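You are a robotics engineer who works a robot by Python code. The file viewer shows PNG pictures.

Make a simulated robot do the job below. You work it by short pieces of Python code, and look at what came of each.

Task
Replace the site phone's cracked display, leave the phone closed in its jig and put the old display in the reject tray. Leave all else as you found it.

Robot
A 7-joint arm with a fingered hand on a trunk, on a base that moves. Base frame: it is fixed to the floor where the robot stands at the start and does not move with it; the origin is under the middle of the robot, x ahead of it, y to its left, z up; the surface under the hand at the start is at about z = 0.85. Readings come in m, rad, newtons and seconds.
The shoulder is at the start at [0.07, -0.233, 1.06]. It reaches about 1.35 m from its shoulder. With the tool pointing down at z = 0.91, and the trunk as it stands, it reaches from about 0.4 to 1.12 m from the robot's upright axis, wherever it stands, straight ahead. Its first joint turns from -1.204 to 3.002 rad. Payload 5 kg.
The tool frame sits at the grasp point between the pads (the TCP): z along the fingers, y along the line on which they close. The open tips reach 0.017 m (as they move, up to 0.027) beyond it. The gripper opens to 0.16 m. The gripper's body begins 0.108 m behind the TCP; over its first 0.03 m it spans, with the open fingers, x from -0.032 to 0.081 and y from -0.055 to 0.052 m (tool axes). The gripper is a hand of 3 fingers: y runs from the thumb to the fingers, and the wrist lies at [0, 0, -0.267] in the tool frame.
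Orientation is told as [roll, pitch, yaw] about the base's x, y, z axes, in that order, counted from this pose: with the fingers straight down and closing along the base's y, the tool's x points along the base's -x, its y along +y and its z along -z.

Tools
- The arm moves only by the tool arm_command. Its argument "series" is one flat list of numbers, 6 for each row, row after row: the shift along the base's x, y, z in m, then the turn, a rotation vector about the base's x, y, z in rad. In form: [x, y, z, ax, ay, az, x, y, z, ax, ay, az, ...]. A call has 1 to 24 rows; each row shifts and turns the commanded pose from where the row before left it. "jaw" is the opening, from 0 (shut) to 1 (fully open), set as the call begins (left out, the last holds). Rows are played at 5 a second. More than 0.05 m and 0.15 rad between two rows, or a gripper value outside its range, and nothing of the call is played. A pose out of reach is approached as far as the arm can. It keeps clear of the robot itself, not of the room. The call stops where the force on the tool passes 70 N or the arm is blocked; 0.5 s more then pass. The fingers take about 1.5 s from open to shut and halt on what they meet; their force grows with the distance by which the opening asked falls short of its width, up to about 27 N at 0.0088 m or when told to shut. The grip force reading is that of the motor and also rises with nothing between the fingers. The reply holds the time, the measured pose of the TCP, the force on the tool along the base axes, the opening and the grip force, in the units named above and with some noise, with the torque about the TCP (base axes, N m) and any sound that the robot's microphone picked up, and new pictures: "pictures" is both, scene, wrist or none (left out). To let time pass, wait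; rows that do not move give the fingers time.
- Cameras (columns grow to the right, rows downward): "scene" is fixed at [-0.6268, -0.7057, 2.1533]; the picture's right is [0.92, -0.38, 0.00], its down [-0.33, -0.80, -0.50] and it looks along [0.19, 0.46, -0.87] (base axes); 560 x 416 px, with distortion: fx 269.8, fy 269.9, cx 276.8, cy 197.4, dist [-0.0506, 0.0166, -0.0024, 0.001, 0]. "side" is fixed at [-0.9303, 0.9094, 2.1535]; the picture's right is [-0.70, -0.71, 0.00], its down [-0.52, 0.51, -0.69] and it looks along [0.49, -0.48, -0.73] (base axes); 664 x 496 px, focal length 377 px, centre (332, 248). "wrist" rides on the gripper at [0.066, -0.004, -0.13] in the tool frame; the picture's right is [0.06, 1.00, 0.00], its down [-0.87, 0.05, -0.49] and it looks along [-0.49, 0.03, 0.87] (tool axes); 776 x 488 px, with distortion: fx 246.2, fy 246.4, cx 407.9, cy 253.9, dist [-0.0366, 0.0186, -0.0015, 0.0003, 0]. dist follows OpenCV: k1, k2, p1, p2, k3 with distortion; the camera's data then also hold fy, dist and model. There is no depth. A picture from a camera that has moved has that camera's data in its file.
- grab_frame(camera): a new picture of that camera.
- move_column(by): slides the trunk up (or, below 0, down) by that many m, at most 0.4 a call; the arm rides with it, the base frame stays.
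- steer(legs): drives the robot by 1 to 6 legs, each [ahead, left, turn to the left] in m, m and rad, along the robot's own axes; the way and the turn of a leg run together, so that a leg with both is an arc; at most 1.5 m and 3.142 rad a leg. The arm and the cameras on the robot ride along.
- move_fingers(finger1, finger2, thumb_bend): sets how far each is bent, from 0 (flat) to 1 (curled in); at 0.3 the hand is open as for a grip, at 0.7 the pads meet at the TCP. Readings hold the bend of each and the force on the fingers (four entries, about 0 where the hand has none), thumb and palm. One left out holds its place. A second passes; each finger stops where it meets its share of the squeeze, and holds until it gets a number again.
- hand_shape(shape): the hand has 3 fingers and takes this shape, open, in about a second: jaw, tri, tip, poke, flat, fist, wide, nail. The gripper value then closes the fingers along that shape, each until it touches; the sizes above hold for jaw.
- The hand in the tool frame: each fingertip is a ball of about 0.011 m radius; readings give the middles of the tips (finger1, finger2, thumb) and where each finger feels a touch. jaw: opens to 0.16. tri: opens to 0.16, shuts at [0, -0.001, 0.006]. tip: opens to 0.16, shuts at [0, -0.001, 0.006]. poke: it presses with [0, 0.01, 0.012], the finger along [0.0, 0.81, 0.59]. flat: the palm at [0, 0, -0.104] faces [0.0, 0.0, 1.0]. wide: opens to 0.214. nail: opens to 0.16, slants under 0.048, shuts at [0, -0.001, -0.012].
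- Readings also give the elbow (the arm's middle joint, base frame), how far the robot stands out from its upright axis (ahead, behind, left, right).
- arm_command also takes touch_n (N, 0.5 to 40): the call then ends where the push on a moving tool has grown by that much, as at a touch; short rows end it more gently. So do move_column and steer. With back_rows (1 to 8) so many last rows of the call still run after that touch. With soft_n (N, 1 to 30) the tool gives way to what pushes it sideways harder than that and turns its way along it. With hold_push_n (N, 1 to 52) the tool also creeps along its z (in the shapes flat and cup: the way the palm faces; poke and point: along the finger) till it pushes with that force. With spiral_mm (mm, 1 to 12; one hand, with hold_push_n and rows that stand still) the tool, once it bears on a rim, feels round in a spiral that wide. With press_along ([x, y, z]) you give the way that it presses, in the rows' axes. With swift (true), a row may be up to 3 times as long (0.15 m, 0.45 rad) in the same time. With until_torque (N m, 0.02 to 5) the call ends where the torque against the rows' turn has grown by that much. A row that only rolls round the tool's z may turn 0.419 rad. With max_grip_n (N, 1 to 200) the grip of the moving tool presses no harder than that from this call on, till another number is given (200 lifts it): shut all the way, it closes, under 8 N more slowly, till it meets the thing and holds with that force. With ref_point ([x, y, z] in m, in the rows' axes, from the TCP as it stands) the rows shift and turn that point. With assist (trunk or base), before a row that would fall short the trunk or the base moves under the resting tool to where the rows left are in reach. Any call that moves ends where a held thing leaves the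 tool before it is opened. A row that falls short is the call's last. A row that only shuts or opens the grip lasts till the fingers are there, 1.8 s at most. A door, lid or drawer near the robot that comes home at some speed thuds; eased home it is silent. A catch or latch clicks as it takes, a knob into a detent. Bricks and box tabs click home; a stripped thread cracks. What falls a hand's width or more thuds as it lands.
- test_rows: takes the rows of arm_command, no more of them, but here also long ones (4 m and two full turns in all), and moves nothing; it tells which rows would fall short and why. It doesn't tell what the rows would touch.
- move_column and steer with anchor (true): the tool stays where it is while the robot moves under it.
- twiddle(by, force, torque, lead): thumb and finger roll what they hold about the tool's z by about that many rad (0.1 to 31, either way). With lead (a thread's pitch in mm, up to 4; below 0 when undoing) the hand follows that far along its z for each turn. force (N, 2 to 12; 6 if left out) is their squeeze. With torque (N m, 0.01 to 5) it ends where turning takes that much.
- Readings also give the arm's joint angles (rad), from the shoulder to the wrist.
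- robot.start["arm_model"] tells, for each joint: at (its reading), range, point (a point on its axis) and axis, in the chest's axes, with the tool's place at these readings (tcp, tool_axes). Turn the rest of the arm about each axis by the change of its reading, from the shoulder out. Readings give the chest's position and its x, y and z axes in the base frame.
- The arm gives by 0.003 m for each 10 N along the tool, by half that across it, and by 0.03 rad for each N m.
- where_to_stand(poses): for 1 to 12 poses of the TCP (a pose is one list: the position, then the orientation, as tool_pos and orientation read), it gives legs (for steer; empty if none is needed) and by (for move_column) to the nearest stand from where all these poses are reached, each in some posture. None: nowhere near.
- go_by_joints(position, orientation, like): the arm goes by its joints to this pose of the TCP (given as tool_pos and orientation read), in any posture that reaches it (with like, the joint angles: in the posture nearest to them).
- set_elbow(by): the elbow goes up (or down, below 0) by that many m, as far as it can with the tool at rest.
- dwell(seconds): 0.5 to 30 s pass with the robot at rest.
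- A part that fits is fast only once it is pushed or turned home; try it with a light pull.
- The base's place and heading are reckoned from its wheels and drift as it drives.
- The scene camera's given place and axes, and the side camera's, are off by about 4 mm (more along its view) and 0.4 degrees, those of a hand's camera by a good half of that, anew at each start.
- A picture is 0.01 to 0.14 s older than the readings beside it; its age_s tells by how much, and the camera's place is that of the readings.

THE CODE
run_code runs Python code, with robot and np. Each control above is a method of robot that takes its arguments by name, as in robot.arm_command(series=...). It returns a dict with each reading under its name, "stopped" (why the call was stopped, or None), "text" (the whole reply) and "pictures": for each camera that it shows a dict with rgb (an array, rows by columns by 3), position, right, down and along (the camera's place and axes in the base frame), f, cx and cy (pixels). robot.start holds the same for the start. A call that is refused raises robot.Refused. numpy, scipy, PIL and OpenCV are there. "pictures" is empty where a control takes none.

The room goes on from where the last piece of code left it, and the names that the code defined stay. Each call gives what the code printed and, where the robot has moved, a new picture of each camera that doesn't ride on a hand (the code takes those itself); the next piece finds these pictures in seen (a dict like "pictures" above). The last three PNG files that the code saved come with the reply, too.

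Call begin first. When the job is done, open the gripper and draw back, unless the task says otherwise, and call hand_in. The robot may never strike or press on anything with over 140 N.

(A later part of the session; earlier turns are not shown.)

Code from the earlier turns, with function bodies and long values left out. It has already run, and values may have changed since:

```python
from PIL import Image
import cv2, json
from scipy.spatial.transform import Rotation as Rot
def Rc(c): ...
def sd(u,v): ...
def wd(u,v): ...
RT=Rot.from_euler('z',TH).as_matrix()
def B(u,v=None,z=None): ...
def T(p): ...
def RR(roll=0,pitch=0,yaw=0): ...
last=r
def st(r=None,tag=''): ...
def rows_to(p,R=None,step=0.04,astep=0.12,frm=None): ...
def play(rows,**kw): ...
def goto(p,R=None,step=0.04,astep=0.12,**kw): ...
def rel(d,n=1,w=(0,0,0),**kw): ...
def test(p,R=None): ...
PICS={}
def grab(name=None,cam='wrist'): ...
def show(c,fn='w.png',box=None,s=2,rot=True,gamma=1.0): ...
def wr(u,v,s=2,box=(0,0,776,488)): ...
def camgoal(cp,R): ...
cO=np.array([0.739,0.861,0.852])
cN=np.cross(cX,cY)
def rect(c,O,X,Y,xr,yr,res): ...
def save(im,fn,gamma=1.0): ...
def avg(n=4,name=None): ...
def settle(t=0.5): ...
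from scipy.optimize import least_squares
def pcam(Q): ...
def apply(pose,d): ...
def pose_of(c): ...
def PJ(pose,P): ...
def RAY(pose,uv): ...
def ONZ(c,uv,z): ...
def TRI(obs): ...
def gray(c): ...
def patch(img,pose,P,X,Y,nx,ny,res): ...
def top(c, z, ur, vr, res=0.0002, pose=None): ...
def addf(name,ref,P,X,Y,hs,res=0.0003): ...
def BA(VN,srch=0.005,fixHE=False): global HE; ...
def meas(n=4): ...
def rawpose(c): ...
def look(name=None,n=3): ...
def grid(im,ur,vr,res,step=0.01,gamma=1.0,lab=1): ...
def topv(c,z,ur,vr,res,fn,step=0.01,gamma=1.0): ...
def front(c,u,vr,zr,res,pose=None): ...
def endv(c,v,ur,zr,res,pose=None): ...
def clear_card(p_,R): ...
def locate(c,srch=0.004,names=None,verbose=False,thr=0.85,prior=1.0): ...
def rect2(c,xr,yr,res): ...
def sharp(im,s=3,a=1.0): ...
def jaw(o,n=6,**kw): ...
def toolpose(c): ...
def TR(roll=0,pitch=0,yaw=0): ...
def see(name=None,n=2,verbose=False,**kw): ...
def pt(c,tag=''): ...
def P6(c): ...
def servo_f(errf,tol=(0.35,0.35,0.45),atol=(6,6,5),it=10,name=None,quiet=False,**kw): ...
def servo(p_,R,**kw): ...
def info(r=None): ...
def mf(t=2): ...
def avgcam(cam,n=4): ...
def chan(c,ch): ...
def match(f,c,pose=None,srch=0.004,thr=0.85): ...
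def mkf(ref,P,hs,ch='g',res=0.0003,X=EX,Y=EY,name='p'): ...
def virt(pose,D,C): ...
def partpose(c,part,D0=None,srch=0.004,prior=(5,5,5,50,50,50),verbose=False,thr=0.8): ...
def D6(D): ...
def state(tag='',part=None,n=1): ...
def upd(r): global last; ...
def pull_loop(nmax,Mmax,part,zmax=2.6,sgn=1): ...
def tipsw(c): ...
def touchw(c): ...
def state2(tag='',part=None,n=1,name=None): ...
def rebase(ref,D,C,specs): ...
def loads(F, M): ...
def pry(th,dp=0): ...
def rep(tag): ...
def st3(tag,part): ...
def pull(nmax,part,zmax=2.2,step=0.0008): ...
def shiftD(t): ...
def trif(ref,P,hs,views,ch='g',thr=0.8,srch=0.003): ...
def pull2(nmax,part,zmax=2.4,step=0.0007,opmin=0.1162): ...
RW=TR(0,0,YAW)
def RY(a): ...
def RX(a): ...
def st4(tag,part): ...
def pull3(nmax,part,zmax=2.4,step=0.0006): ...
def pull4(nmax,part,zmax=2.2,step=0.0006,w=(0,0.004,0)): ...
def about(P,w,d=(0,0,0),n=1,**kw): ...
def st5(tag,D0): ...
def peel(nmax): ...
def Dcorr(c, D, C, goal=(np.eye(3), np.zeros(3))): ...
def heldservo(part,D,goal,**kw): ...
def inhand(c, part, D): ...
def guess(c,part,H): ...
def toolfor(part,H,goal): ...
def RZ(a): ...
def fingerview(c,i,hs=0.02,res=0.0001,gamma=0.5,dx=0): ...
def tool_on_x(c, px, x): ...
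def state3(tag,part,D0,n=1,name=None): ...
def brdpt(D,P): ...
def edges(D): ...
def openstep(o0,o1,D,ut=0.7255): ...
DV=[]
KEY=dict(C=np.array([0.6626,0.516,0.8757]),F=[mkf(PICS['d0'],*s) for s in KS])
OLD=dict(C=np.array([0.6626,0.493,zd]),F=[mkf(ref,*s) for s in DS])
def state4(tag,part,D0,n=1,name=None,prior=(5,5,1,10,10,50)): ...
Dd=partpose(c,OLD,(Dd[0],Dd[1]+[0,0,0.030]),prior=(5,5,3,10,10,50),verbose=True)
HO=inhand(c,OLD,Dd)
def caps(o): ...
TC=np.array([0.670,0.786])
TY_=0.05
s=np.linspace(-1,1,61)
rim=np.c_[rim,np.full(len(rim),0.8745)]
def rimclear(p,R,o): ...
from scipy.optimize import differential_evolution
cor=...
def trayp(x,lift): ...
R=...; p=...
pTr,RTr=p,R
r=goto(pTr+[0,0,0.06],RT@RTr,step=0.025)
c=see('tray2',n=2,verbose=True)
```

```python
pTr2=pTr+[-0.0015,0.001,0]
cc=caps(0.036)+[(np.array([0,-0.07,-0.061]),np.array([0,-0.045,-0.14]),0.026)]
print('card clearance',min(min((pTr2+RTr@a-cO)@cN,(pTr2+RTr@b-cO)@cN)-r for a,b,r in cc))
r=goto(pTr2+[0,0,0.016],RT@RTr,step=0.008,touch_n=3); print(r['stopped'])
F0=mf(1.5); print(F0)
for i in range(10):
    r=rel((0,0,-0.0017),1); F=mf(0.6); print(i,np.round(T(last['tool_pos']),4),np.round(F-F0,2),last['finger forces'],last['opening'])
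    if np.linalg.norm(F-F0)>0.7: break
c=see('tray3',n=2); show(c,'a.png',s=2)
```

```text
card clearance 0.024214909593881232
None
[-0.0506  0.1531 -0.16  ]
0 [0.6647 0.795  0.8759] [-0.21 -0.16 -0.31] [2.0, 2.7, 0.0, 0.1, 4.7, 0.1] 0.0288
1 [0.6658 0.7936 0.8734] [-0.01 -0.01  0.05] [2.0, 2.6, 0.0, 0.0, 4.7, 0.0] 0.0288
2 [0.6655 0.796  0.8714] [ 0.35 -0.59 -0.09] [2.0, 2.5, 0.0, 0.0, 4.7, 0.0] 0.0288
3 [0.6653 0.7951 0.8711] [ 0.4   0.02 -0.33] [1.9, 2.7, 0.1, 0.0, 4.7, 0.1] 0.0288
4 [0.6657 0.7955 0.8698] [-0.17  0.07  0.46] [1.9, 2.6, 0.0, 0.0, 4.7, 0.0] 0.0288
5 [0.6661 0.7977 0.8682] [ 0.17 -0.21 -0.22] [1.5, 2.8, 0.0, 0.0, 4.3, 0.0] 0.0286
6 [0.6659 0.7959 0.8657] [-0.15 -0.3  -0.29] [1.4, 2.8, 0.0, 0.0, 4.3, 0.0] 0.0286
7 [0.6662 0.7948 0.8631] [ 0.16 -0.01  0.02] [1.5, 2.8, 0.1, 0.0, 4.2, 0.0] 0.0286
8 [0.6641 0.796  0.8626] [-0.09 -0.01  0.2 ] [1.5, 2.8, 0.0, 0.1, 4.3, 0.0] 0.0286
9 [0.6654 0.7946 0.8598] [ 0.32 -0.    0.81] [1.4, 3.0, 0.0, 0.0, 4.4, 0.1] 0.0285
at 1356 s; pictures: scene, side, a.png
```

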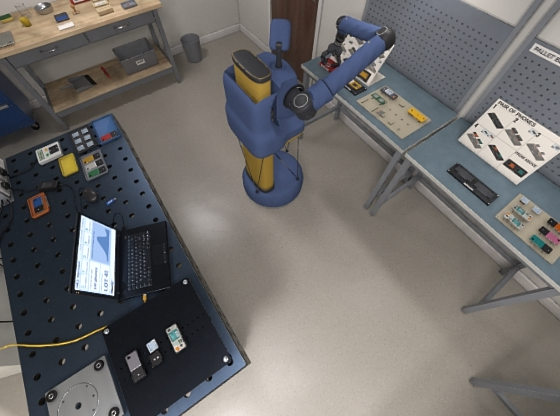

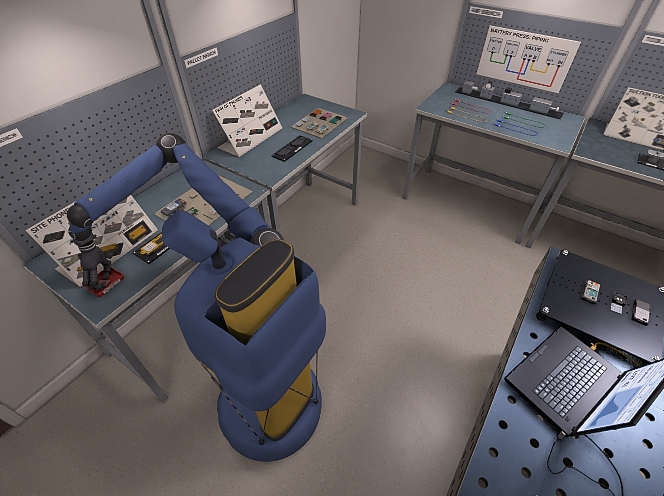

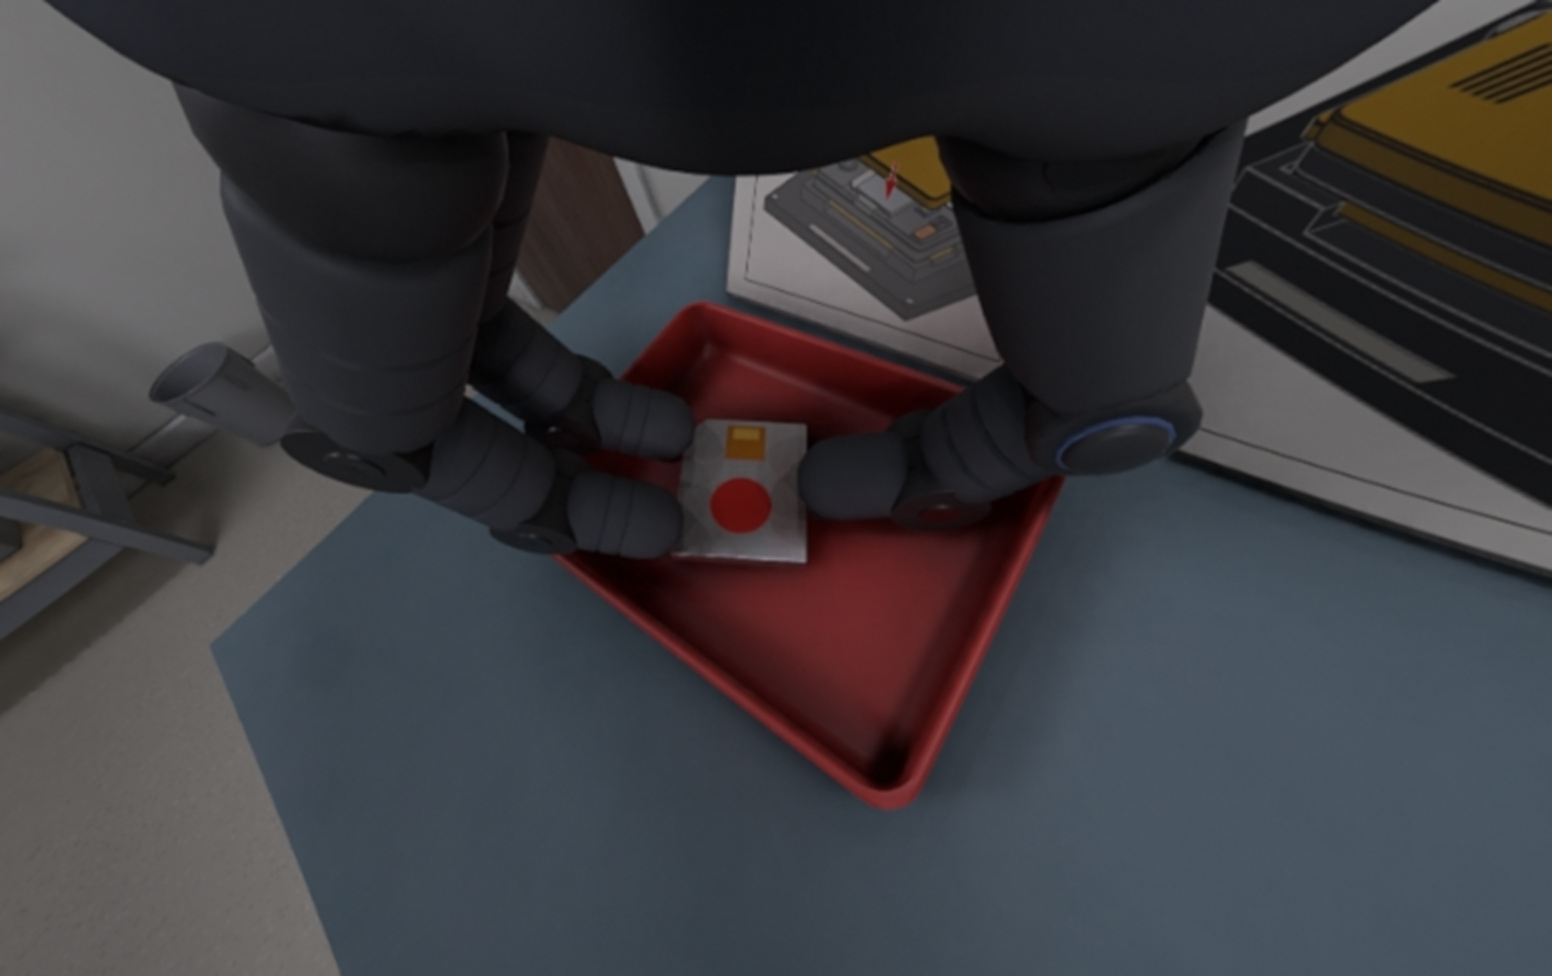

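```python
rel((0,0,0.001),1)
jaw(0.035,6); print(mf(0.6),last['finger forces'],last['opening'])
r=rel((0,0,0.012),4); print(mf(0.6),last['finger forces'])
r=rel((-0.005,0,0.05),4)
c=see('tray4',n=2); show(c,'a.png',s=2)
topv(c,0.875,(0.58,0.76),(0.66,0.90),0.00025,'b.png')
```

```text
[ 0.1779 -0.2299  0.26  ] [0.0, 0.1, 0.1, 0.0, 0.0, 0.1] 0.0352
[-0.284   0.1596 -0.09  ] [0.1, 0.0, 0.2, 0.0, 0.0, 0.0]
at 1363 s; pictures: scene, side, a.png, b.png
```

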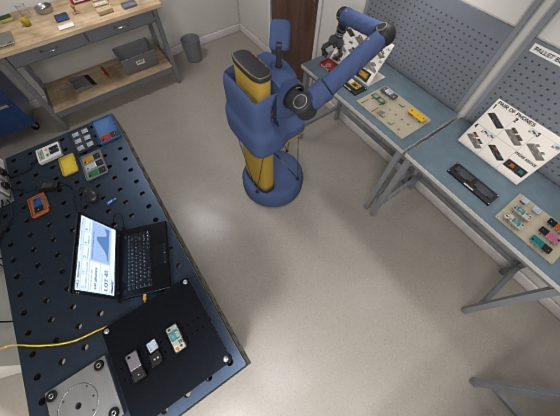

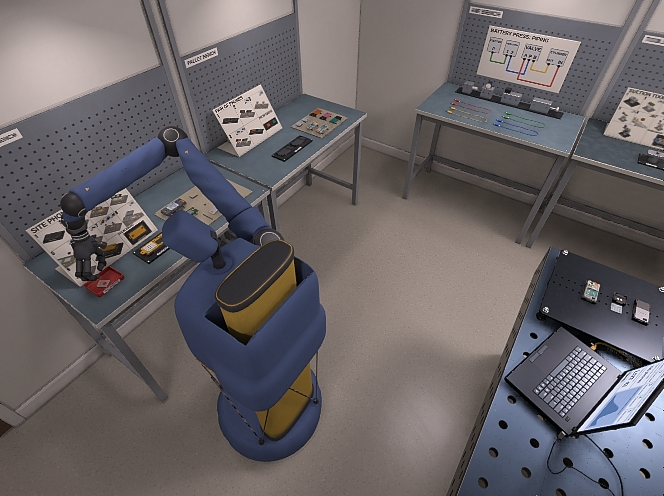

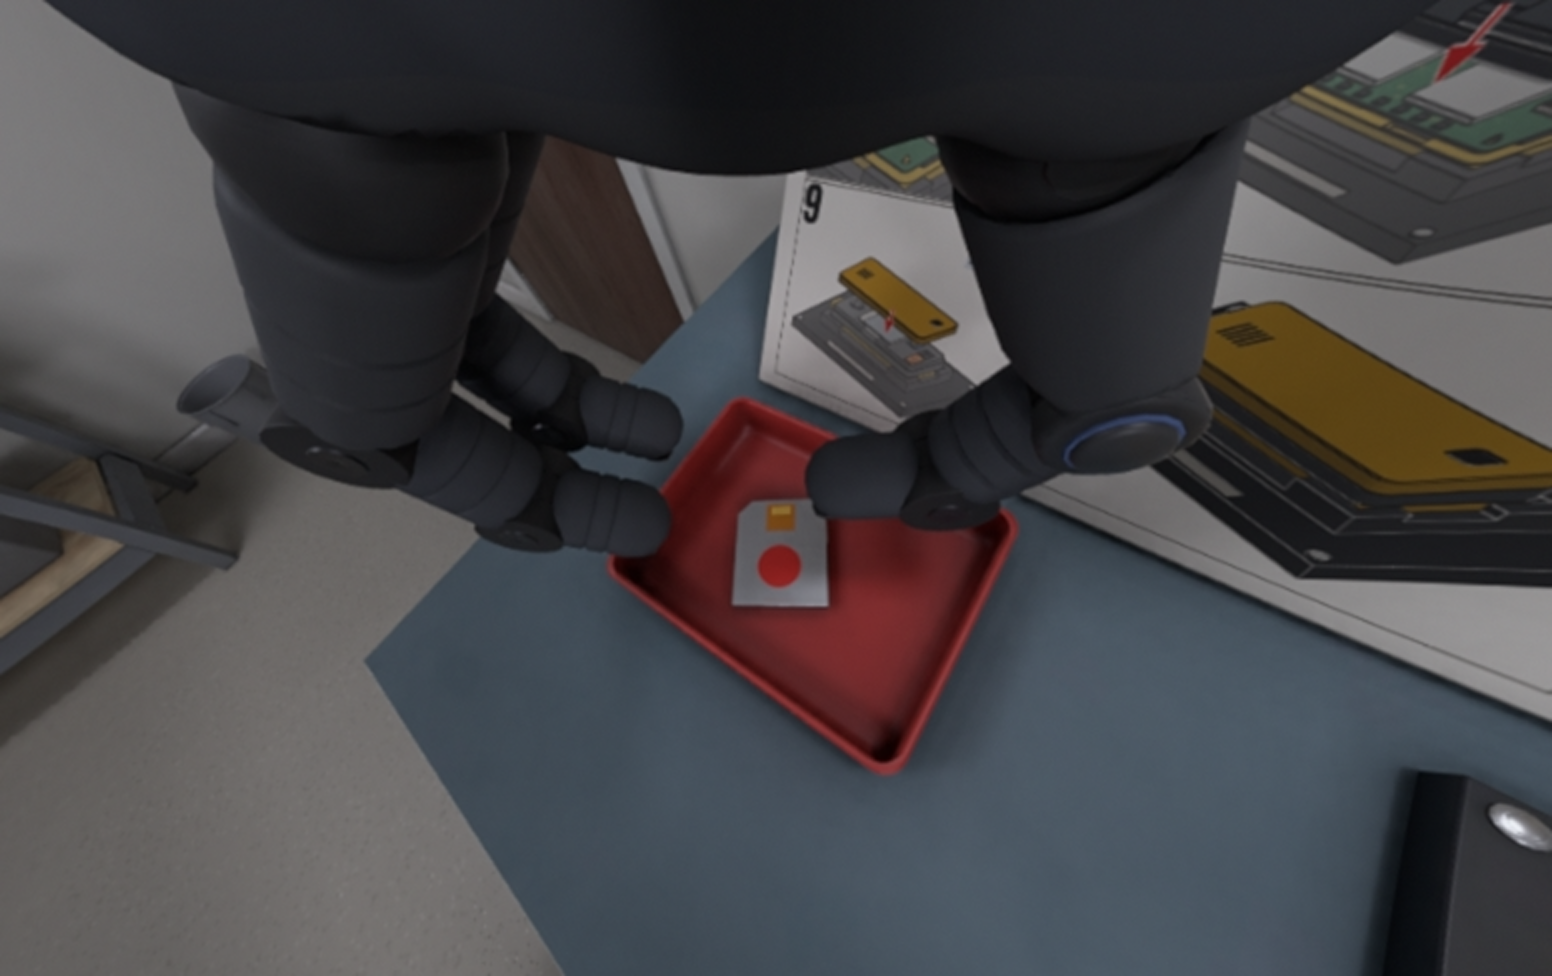

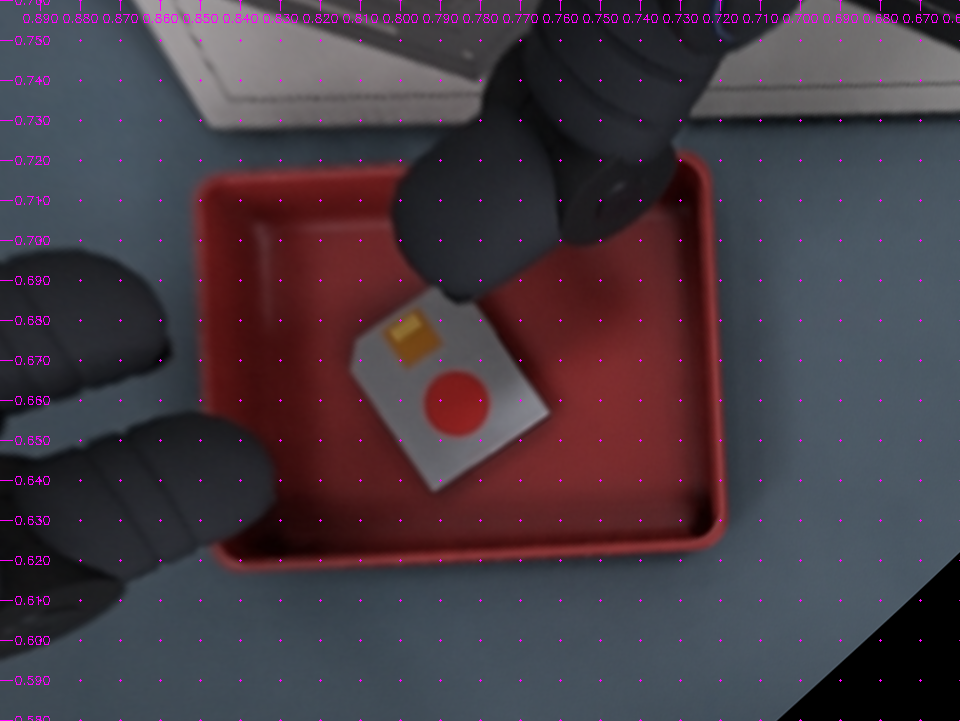

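```python
goto((0.65,0.70,0.96),RT@RW); goto((0.6626,0.56,0.935),RT@RW)
jaw(0.07,6)
PV=[see('p0',n=6,verbose=True)]
goto((0.6626,0.492,0.905),RT@RW); PV.append(see('p1',n=6,verbose=True))
goto((0.66,0.495,0.925),RR(0,0,0.8)); goto((0.69,0.493,0.915),RR(0,0,0)); PV.append(see('p2',n=6,verbose=True))
for k,fn in zip(('p0','p1','p2'),('a.png','b.png','c.png')): topv(PICS[k],0.8756,(0.625,0.70),(0.445,0.545),0.0001,fn,gamma=0.8)
goto((0.66,0.40,0.95),RR(0,0,0))
NV=[]
for k,(p,R) in enumerate([((0.645,0.185,0.925),RR(0,0,0)),((0.615,0.185,0.925),RR(0,-0.6,0)),((0.615,0.185,0.935),RR(0,0,0.8)),((0.615,0.185,0.915),RT@RW),((0.615,0.245,0.925),RT@RW)]):
    r=goto(p,R); assert not r['stopped']; NV.append(see('nd%d'%k,n=5))
```

```text
loc n 5 med 0.02 d [-0.43  0.    0.09 -0.05 -0.86  0.17] sd [0.27 0.28 0.24 1.23 1.2  1.08] ['lab', 'sFL']
loc n 5 med 0.1 d [-0.59 -0.19 -0.32 -0.04 -0.91 -0.99] sd [0.26 0.27 0.19 1.18 1.19 0.96] ['lab', 'sFL', 'sFR', 'sNL', 'sNR']
loc n 6 med 0.05 d [-0.49  0.11 -0.43  0.23 -0.31 -0.25] sd [0.24 0.23 0.21 1.31 1.08 0.96] ['lab', 'sNL', 'sNR']
at 1388 s; pictures: scene, side, a.png, b.png, c.png
```

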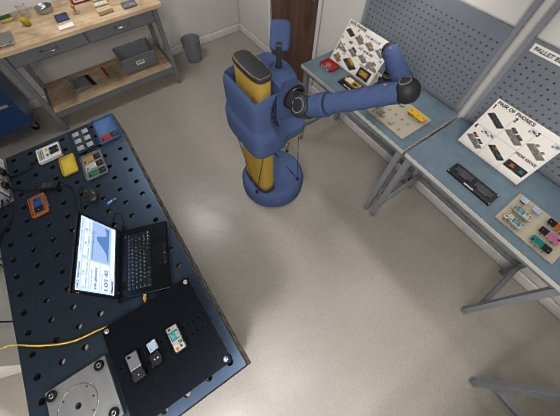

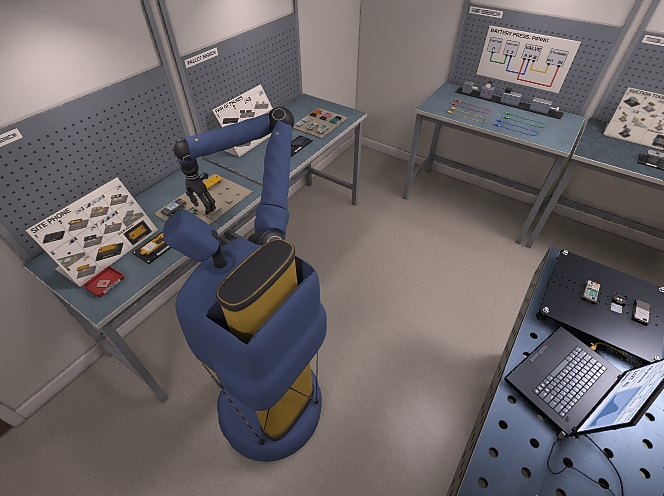

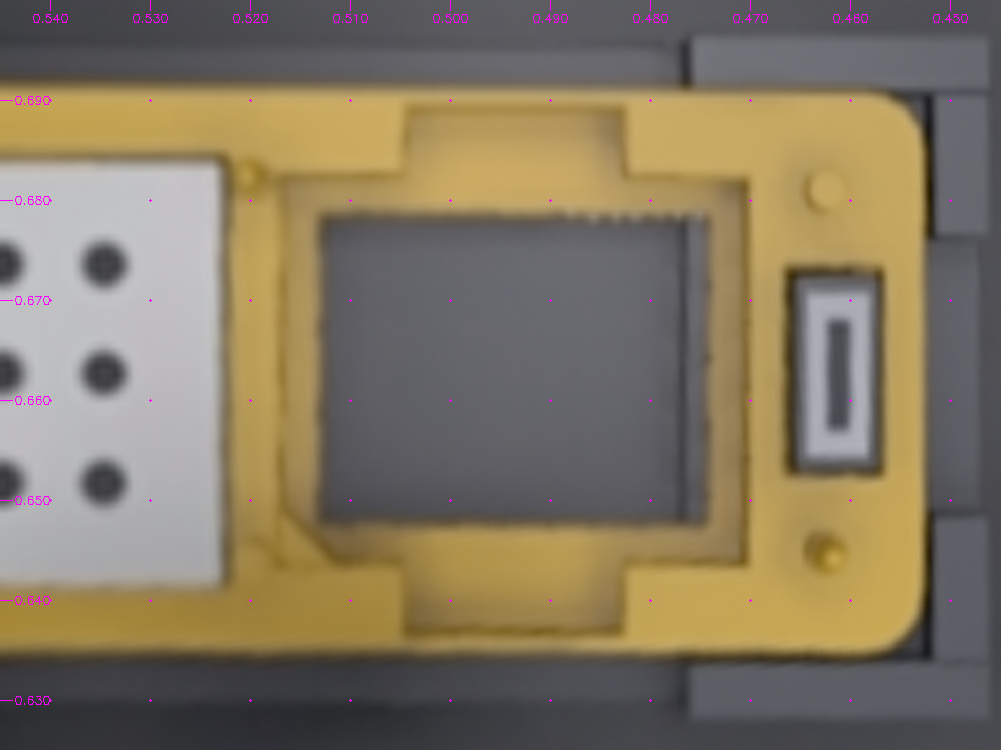

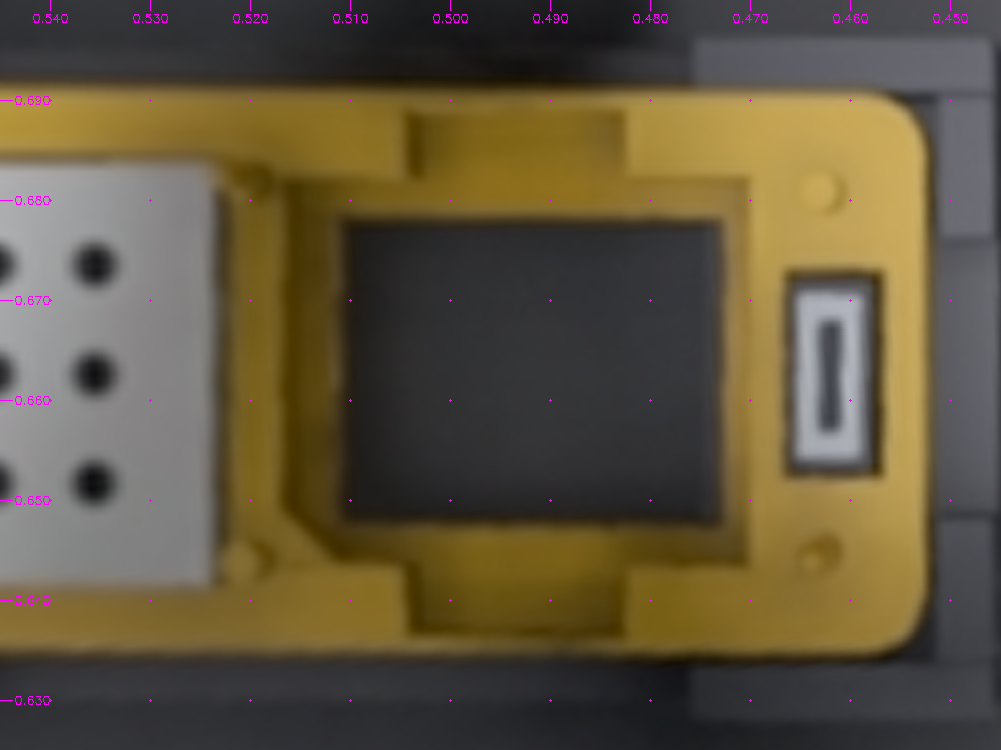

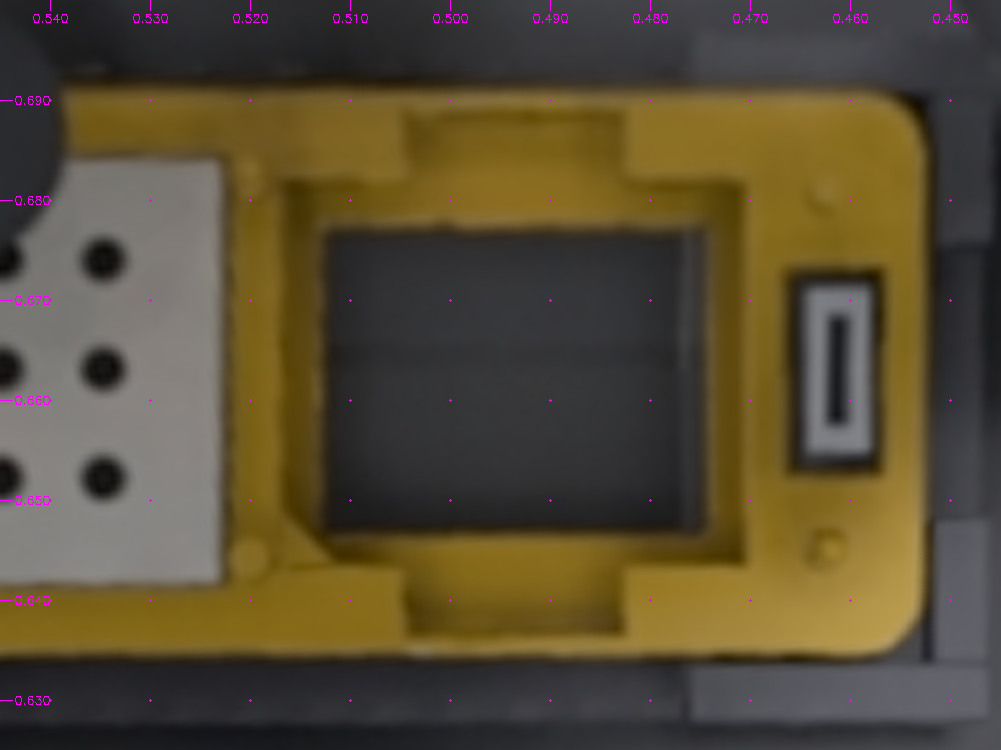

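```python
show(PICS['nd0'],'a.png',box=(250,80,560,330),s=4,gamma=0.8)
show(PICS['nd1'],'b.png',box=(250,80,560,330),s=4,gamma=0.8)
show(PICS['nd3'],'c.png',box=(250,80,560,330),s=4,gamma=0.8)
```

```text
at 1388 s; pictures: a.png, b.png, c.png
```

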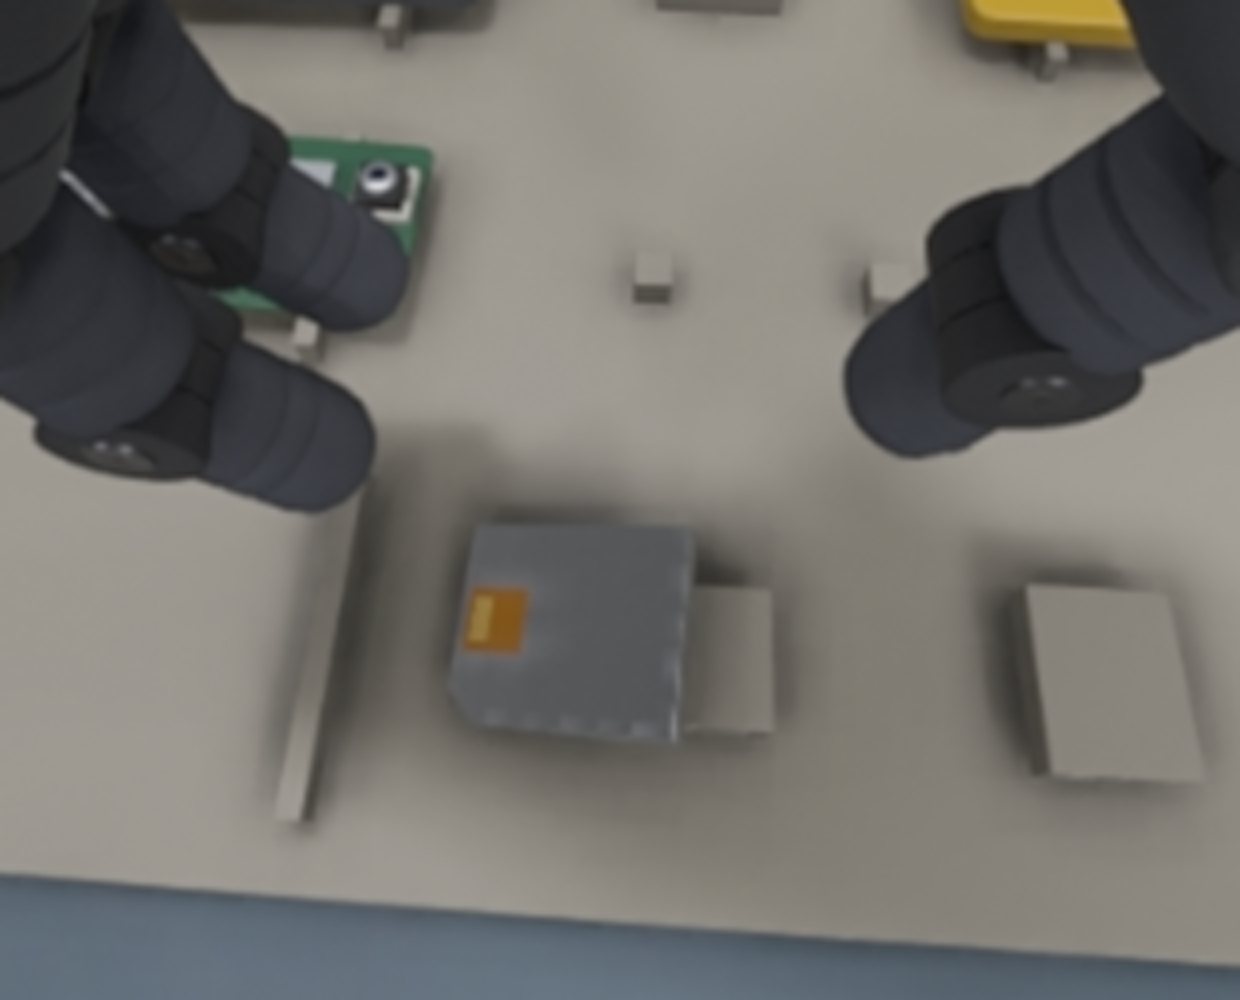

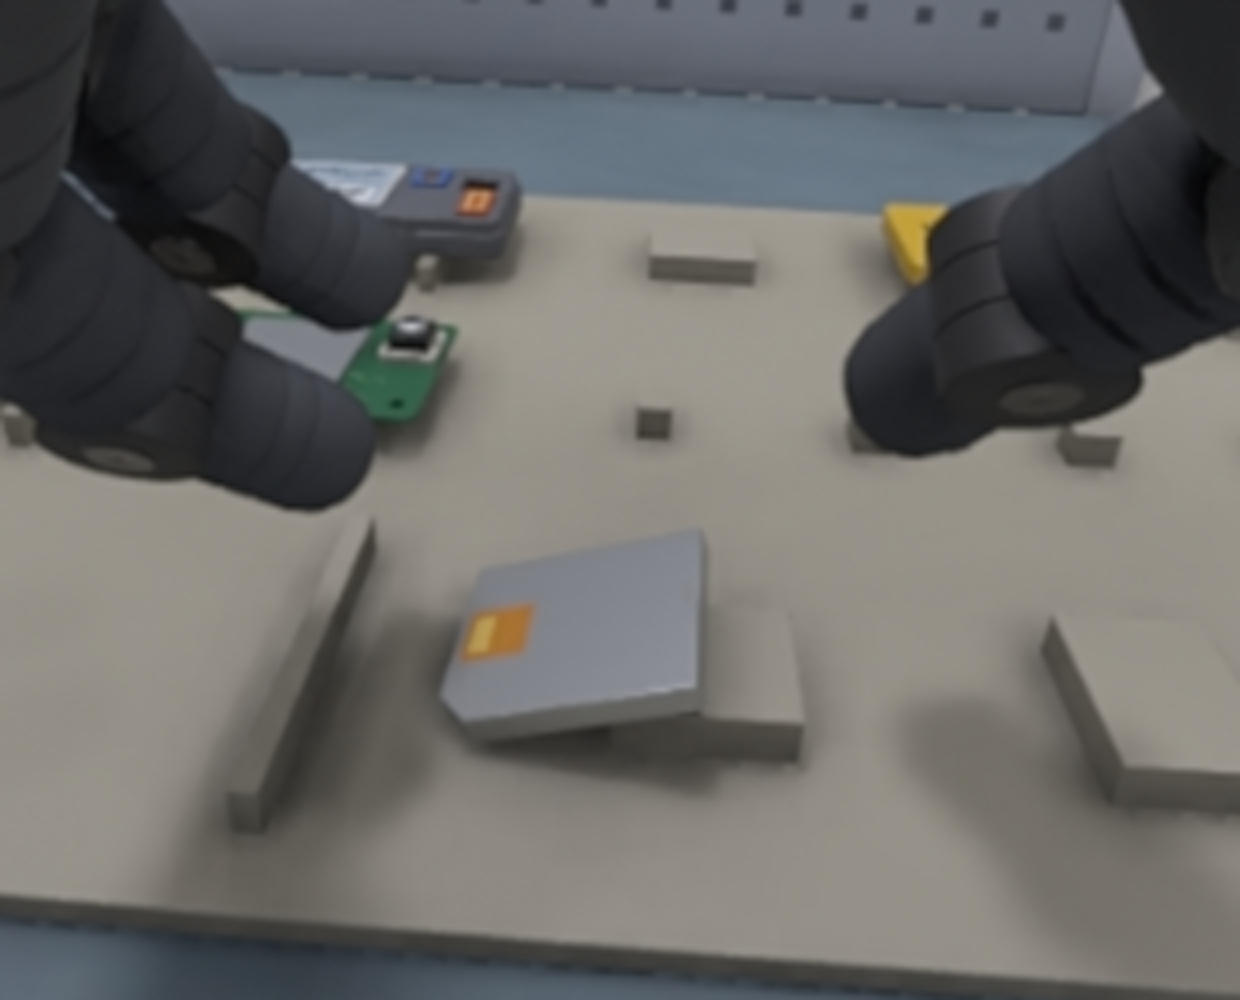

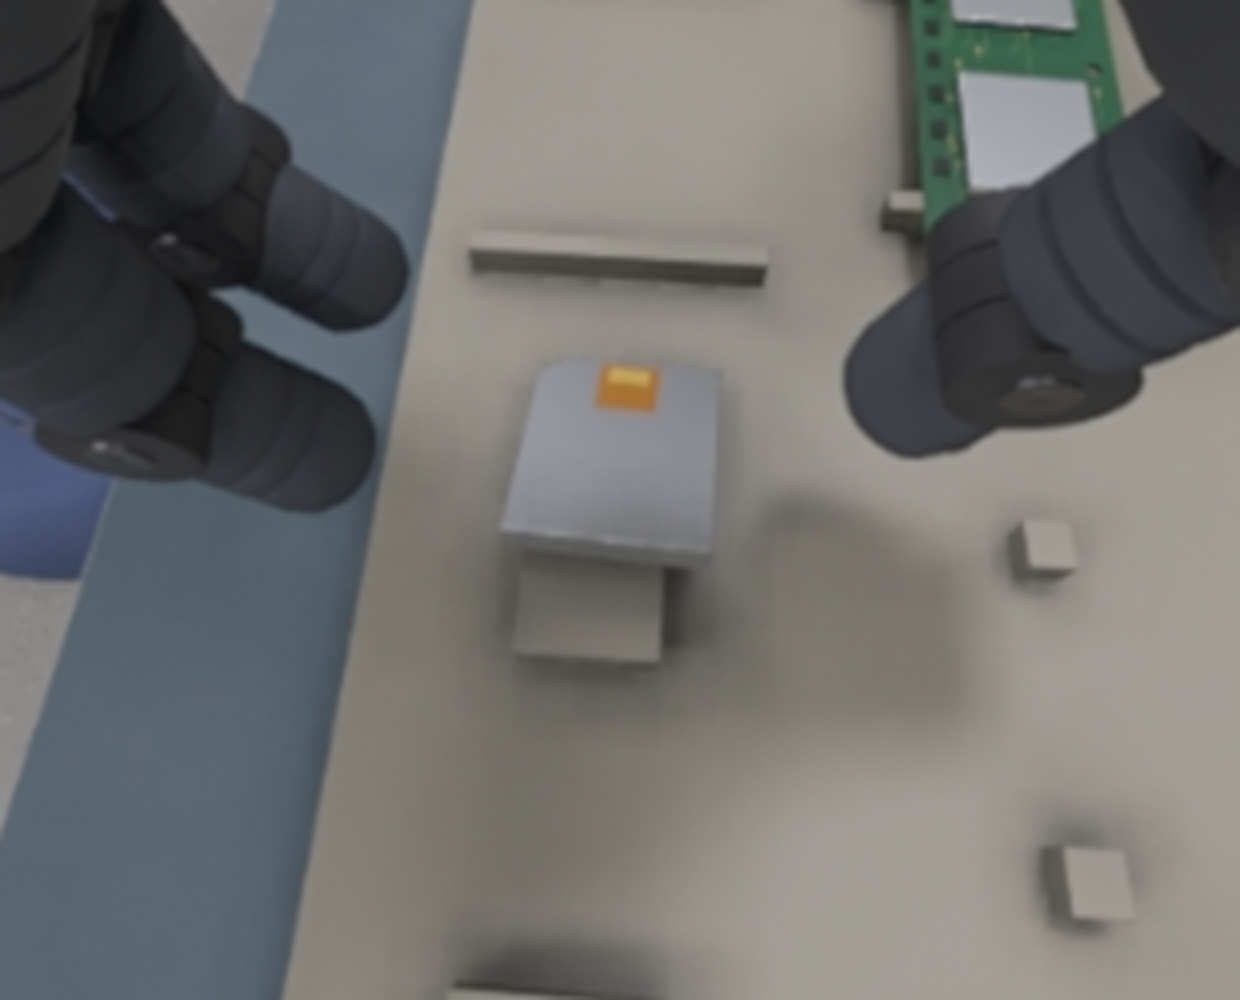

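```python
from scipy.ndimage import map_coordinates
CD=np.array([0.6626,0.493,0.8776])
def dmodel(a=0.0189,b=0.0229,ch=0.0058,th=0.0045,tab=(0.006,0.0086,0.021)):
    top=np.array([[a,b,0],[a,-b,0],[-a,-b,0],[-a,b-ch,0],[-a+ch,b,0]])
    tb=np.array([[tab[0],tab[2],0],[tab[0],tab[1],0],[-tab[0],tab[1],0],[-tab[0],tab[2],0]])
    return top,tb,th
def dW(D,P): return np.asarray(P)@D[0].T+CD+D[1]
def cropuv(X,Y,box=(250,80,560,330),s=4): return np.array([box[2]-(X+0.5)/s-0.5,box[3]-(Y+0.5)/s-0.5])
picks={'nd0':[(478,525),(695,528),(678,742),(472,724),(448,688),(472,588),(528,590),(520,654),(463,650)],
       'nd1':[(482,570),(705,530),(699,688),(467,722),(440,692),(470,612),(535,604),(528,652),(461,661)],
       'nd3':[(722,370),(713,548),(503,528),(538,378),(572,357),(661,368),(657,412),(596,408),(600,365)]}
tp_,tb_,th_=dmodel(); PM=np.vstack([tp_,tb_])
def mkD(x,D0=(np.eye(3),np.zeros(3))): return (Rot.from_rotvec(x[3:6]*1e-3).as_matrix()@D0[0],D0[1]+x[:3]*1e-3)
def res(x):
    D=mkD(x); return np.concatenate([(PJ(pose_of(PICS[k]),dW(D,PM))-np.array([cropuv(*q) for q in v])).ravel() for k,v in picks.items()])
so=least_squares(res,np.array([-48,-306,-10,-300,0,-60.])); DN=mkD(so.x); print(np.round(so.x,1),np.round(np.abs(so.fun).max(),2),np.round(dW(DN,tp_)*1e3,1))
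def labim(c):
    if 'lab' not in c: c['lab']=cv2.cvtColor(np.clip(np.asarray(c['rgb'],np.float32)/255,0,1),cv2.COLOR_RGB2Lab)
    return c['lab']
def edgeobs(c,pose,A,Bq,n,rng,wt=(1,1.5,1.5),mask=None):
    t=np.linspace(0.12,0.88,n)[:,None]; P=A+t*(Bq-A); uv=PJ(pose,P); d=PJ(pose,P+1e-4*(Bq-A)/np.linalg.norm(Bq-A))-uv; d/=np.linalg.norm(d,axis=1,keepdims=True); nn=np.c_[-d[:,1],d[:,0]]
    s=np.arange(-rng-0.5,rng+0.51,0.1); L=labim(c); out=[]
    for i in range(n):
        if mask and not mask(P[i],uv[i]): continue
        pr=0
        for o in (-1,0,1):
            q=uv[i]+o*d[i]*0.8+s[:,None]*nn[i]
            x0,y0=int(uv[i][0])-12,int(uv[i][1])-12; sub=L[y0:y0+25,x0:x0+25]
            pr=pr+np.stack([map_coordinates(sub[...,k],[q[:,1]-y0,q[:,0]-x0],order=3)*wt[k] for k in range(3)],1)/3
        g=np.linalg.norm(pr[10:]-pr[:-10],axis=1); j=g.argmax()
        if j in (0,len(g)-1) or g[j]<1.5: continue
        out.append((t[i,0],uv[i]+s[j+5]*nn[i],nn[i],g[j]))
    return out
def dedges(D,pose,M):
    top,tb,th=M; E=[]; cam=D[0].T@(pose[1]-CD-D[1])
    for i in range(5):
        A,Bq=top[i],top[(i+1)%5]; e=Bq-A; nrm=np.array([-e[1],e[0],0]); nrm/=np.linalg.norm(nrm); nrm*=np.sign(nrm@(A+Bq))
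        w=(cam-A)@nrm/cam[2]*th     # apparent width of the side face
        n=max(2,int(np.linalg.norm(e)/0.003))
        if w<0.00015: E.append((A,Bq,n,'e%d'%i))
        elif w>0.0014: E.append((A,Bq,n,'t%d'%i)); 
    for i in range(3): E.append((tb[i],tb[i+1],3,'tab'))
    return E
def dfit(cs,D0,M=None,rngs=(2.0,1.2,0.9),prior=(5,5,5,60,60,60),campri=None,mask=None,verbose=False):
    M=M or dmodel(); D=D0; poses=[pose_of(c) for c in cs]; x=np.zeros(6+6*len(cs))
    for rng in rngs:
        obs=[]
        for k,c in enumerate(cs):
            pk=apply(poses[k],x[6+6*k:12+6*k]*1e-3)
            for A,Bq,n,nm in dedges(D,pk,M):
                for t,uv,nn,g in edgeobs(c,pk,dW(D,A),dW(D,Bq),n,rng,mask=(lambda P,uv:mask(c,P,uv)) if mask else None): obs.append((k,A+t*(Bq-A),uv,nn,nm))
        K=np.array([o[0] for o in obs]); P=np.array([o[1] for o in obs]); UV=np.array([o[2] for o in obs]); NN=np.array([o[3] for o in obs])
        def raw(x):
            W=dW(mkD(x,D0),P); e=np.zeros(len(P))
            for k in range(len(cs)):
                m=K==k
                if m.any(): e[m]=((PJ(apply(poses[k],x[6+6*k:12+6*k]*1e-3),W[m])-UV[m])*NN[m]).sum(1)
            return e
        def res(x):
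            e=raw(x)/0.2; e=e/(1+e**2/2)**0.35
            return np.concatenate([e,x[:6]/np.array(prior),x[6:]/np.tile(campri or [1e-3]*6,len(cs))])
        so=least_squares(res,x); x=so.x; D=mkD(x,D0)
    if verbose:
        e=raw(x); nm=np.array([o[4] for o in obs]); print('  D',np.round(D6(D),2),'sd',np.round(np.sqrt(np.diag(np.linalg.inv(so.jac.T@so.jac)))[:6],2),'n',len(e),{str(q):(int((nm==q).sum()),round(float(np.median(e[nm==q])),2)) for q in sorted(set(nm))},'rms',np.round(np.sqrt(np.mean(e**2)),2))
    return D
I0=(np.eye(3),np.zeros(3))
print('old, seated'); 
for k in ('d0','d1','d3','dw0'): dfit([PICS[k]],I0,verbose=True)
dfit(DV[:4],I0,verbose=True)
print('new')
for c in NV: dfit([c],DN,verbose=True)
DN2=dfit(NV,DN,campri=[0.5,0.5,0.5,1.5,1.5,1.5],verbose=True)
def overlay(c,D,fn,box=(300,130,500,330),s=6,gamma=0.8):
    show(c,fn,box=box,s=s,gamma=gamma); im=np.array(Image.open(fn)); top,tb,th=dmodel()
    for poly,col in ((top,(255,0,255)),(tb,(0,255,255)),(top-[0,0,th],(0,255,0))):
        uv=PJ(pose_of(c),dW(D,poly)); q=np.c_[(box[2]-uv[:,0]-0.5)*s-0.5,(box[3]-uv[:,1]-0.5)*s-0.5]
        cv2.polylines(im,[np.round(q*16).astype(np.int32)],True,col,1,cv2.LINE_AA,4)
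    Image.fromarray(im).save(fn)
overlay(PICS['nd1'],DN2,'a.png',box=(340,120,480,220),s=8); overlay(PICS['nd3'],DN2,'b.png',box=(340,150,480,260),s=8)
```

```text
[ -46.1 -303.5   -9.1 -338.2  -18.8  -48.8] 2.11 [[636.5 210.2 861.4]
 [634.2 167.  876.6]
 [596.4 168.7 875.6]
 [598.5 206.4 862.3]
 [604.6 211.6 860.6]]
old, seated
  D [-0.2   0.22 -0.33 34.99 13.15  3.25] sd [ 0.05  0.25  0.56 16.82 21.54  3.81] n 46 {'e0': (12, 0.02), 'e2': (13, 0.0), 'e3': (2, -0.3), 'e4': (10, -0.0), 'tab': (9, -0.03)} rms 0.18
  D [ 0.04  0.16 -1.31 23.95  7.84  1.39] sd [ 0.04  0.04  0.26 15.61 14.18  2.12] n 61 {'e0': (15, 0.01), 'e1': (12, -0.01), 'e2': (13, 0.0), 'e3': (2, -0.04), 'e4': (10, 0.01), 'tab': (9, -0.01)} rms 0.11
  D [ -0.38   0.48   1.57 -23.16   3.23  -4.68] sd [ 0.09  0.08  0.29 20.64 13.31  3.61] n 48 {'e0': (15, 0.0), 'e1': (12, -0.0), 'e3': (2, 0.14), 'e4': (10, 0.1), 'tab': (9, -0.01)} rms 0.3
  D [ -0.19  -0.04   0.49  -2.98 -13.69  -1.51] sd [0.03 0.1  0.2  4.23 9.12 2.33] n 60 {'e0': (14, 0.03), 'e2': (13, -0.01), 'e3': (2, -0.12), 'e4': (10, 0.01), 't1': (12, -0.01), 'tab': (9, -0.11)} rms 0.15
  D [-0.12  0.14 -0.01 24.37 -1.93  1.01] sd [0.03 0.03 0.11 6.96 7.14 1.81] n 188 {'e0': (60, -0.0), 'e1': (24, -0.1), 'e2': (26, -0.11), 'e3': (6, -0.24), 'e4': (36, 0.01), 'tab': (36, -0.1)} rms 0.29
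new
  D [ -45.67 -302.48   -9.95 -365.87  -34.81  -50.89] sd [ 0.2   0.05  0.67  9.59 13.03  4.25] n 40 {'e0': (15, 0.0), 'e3': (2, -0.1), 'e4': (6, 0.03), 't1': (8, -0.01), 'tab': (9, -0.03)} rms 0.14
  D [ -47.02 -302.96   -8.07 -357.35  -14.49  -58.03] sd [0.4  0.04 0.38 4.64 2.96 4.25] n 55 {'e0': (15, -0.01), 'e4': (6, -0.06), 't1': (12, 0.01), 't2': (13, 0.02), 'tab': (9, -0.18)} rms 0.18
  D [ -45.39 -302.69  -12.91 -317.09    9.9   -40.88] sd [ 0.25  0.22  0.78  7.97 11.59  3.92] n 42 {'e0': (15, -0.01), 'e3': (2, -0.05), 'e4': (4, -0.0), 't1': (12, 0.01), 'tab': (9, -0.0)} rms 0.26
  D [ -46.76 -303.36  -11.19 -323.29  -17.04  -57.92] sd [0.03 0.13 0.32 4.39 7.6  2.6 ] n 55 {'e0': (15, -0.02), 'e2': (13, 0.01), 'e3': (2, -0.21), 'e4': (4, 0.03), 't1': (12, 0.04), 'tab': (9, 0.01)} rms 0.21
  D [ -47.05 -303.3   -10.53 -350.34  -17.38  -56.64] sd [ 0.04  0.12  0.36 11.84 12.23  3.86] n 48 {'e0': (15, 0.02), 'e2': (13, 0.09), 'e3': (2, -0.3), 'e4': (9, -0.01), 'tab': (9, -0.01)} rms 0.17
  D [ -46.3  -303.21  -10.18 -344.21  -19.14  -53.19] sd [0.27 0.26 0.32 2.84 3.06 1.62] n 213 {'e0': (75, -0.0), 'e2': (26, -0.01), 'e3': (8, -0.13), 'e4': (28, 0.02), 't1': (24, 0.0), 't2': (13, 0.01), 'tab': (39, -0.1)} rms 0.19
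at 1388 s; pictures: a.png, b.png
```

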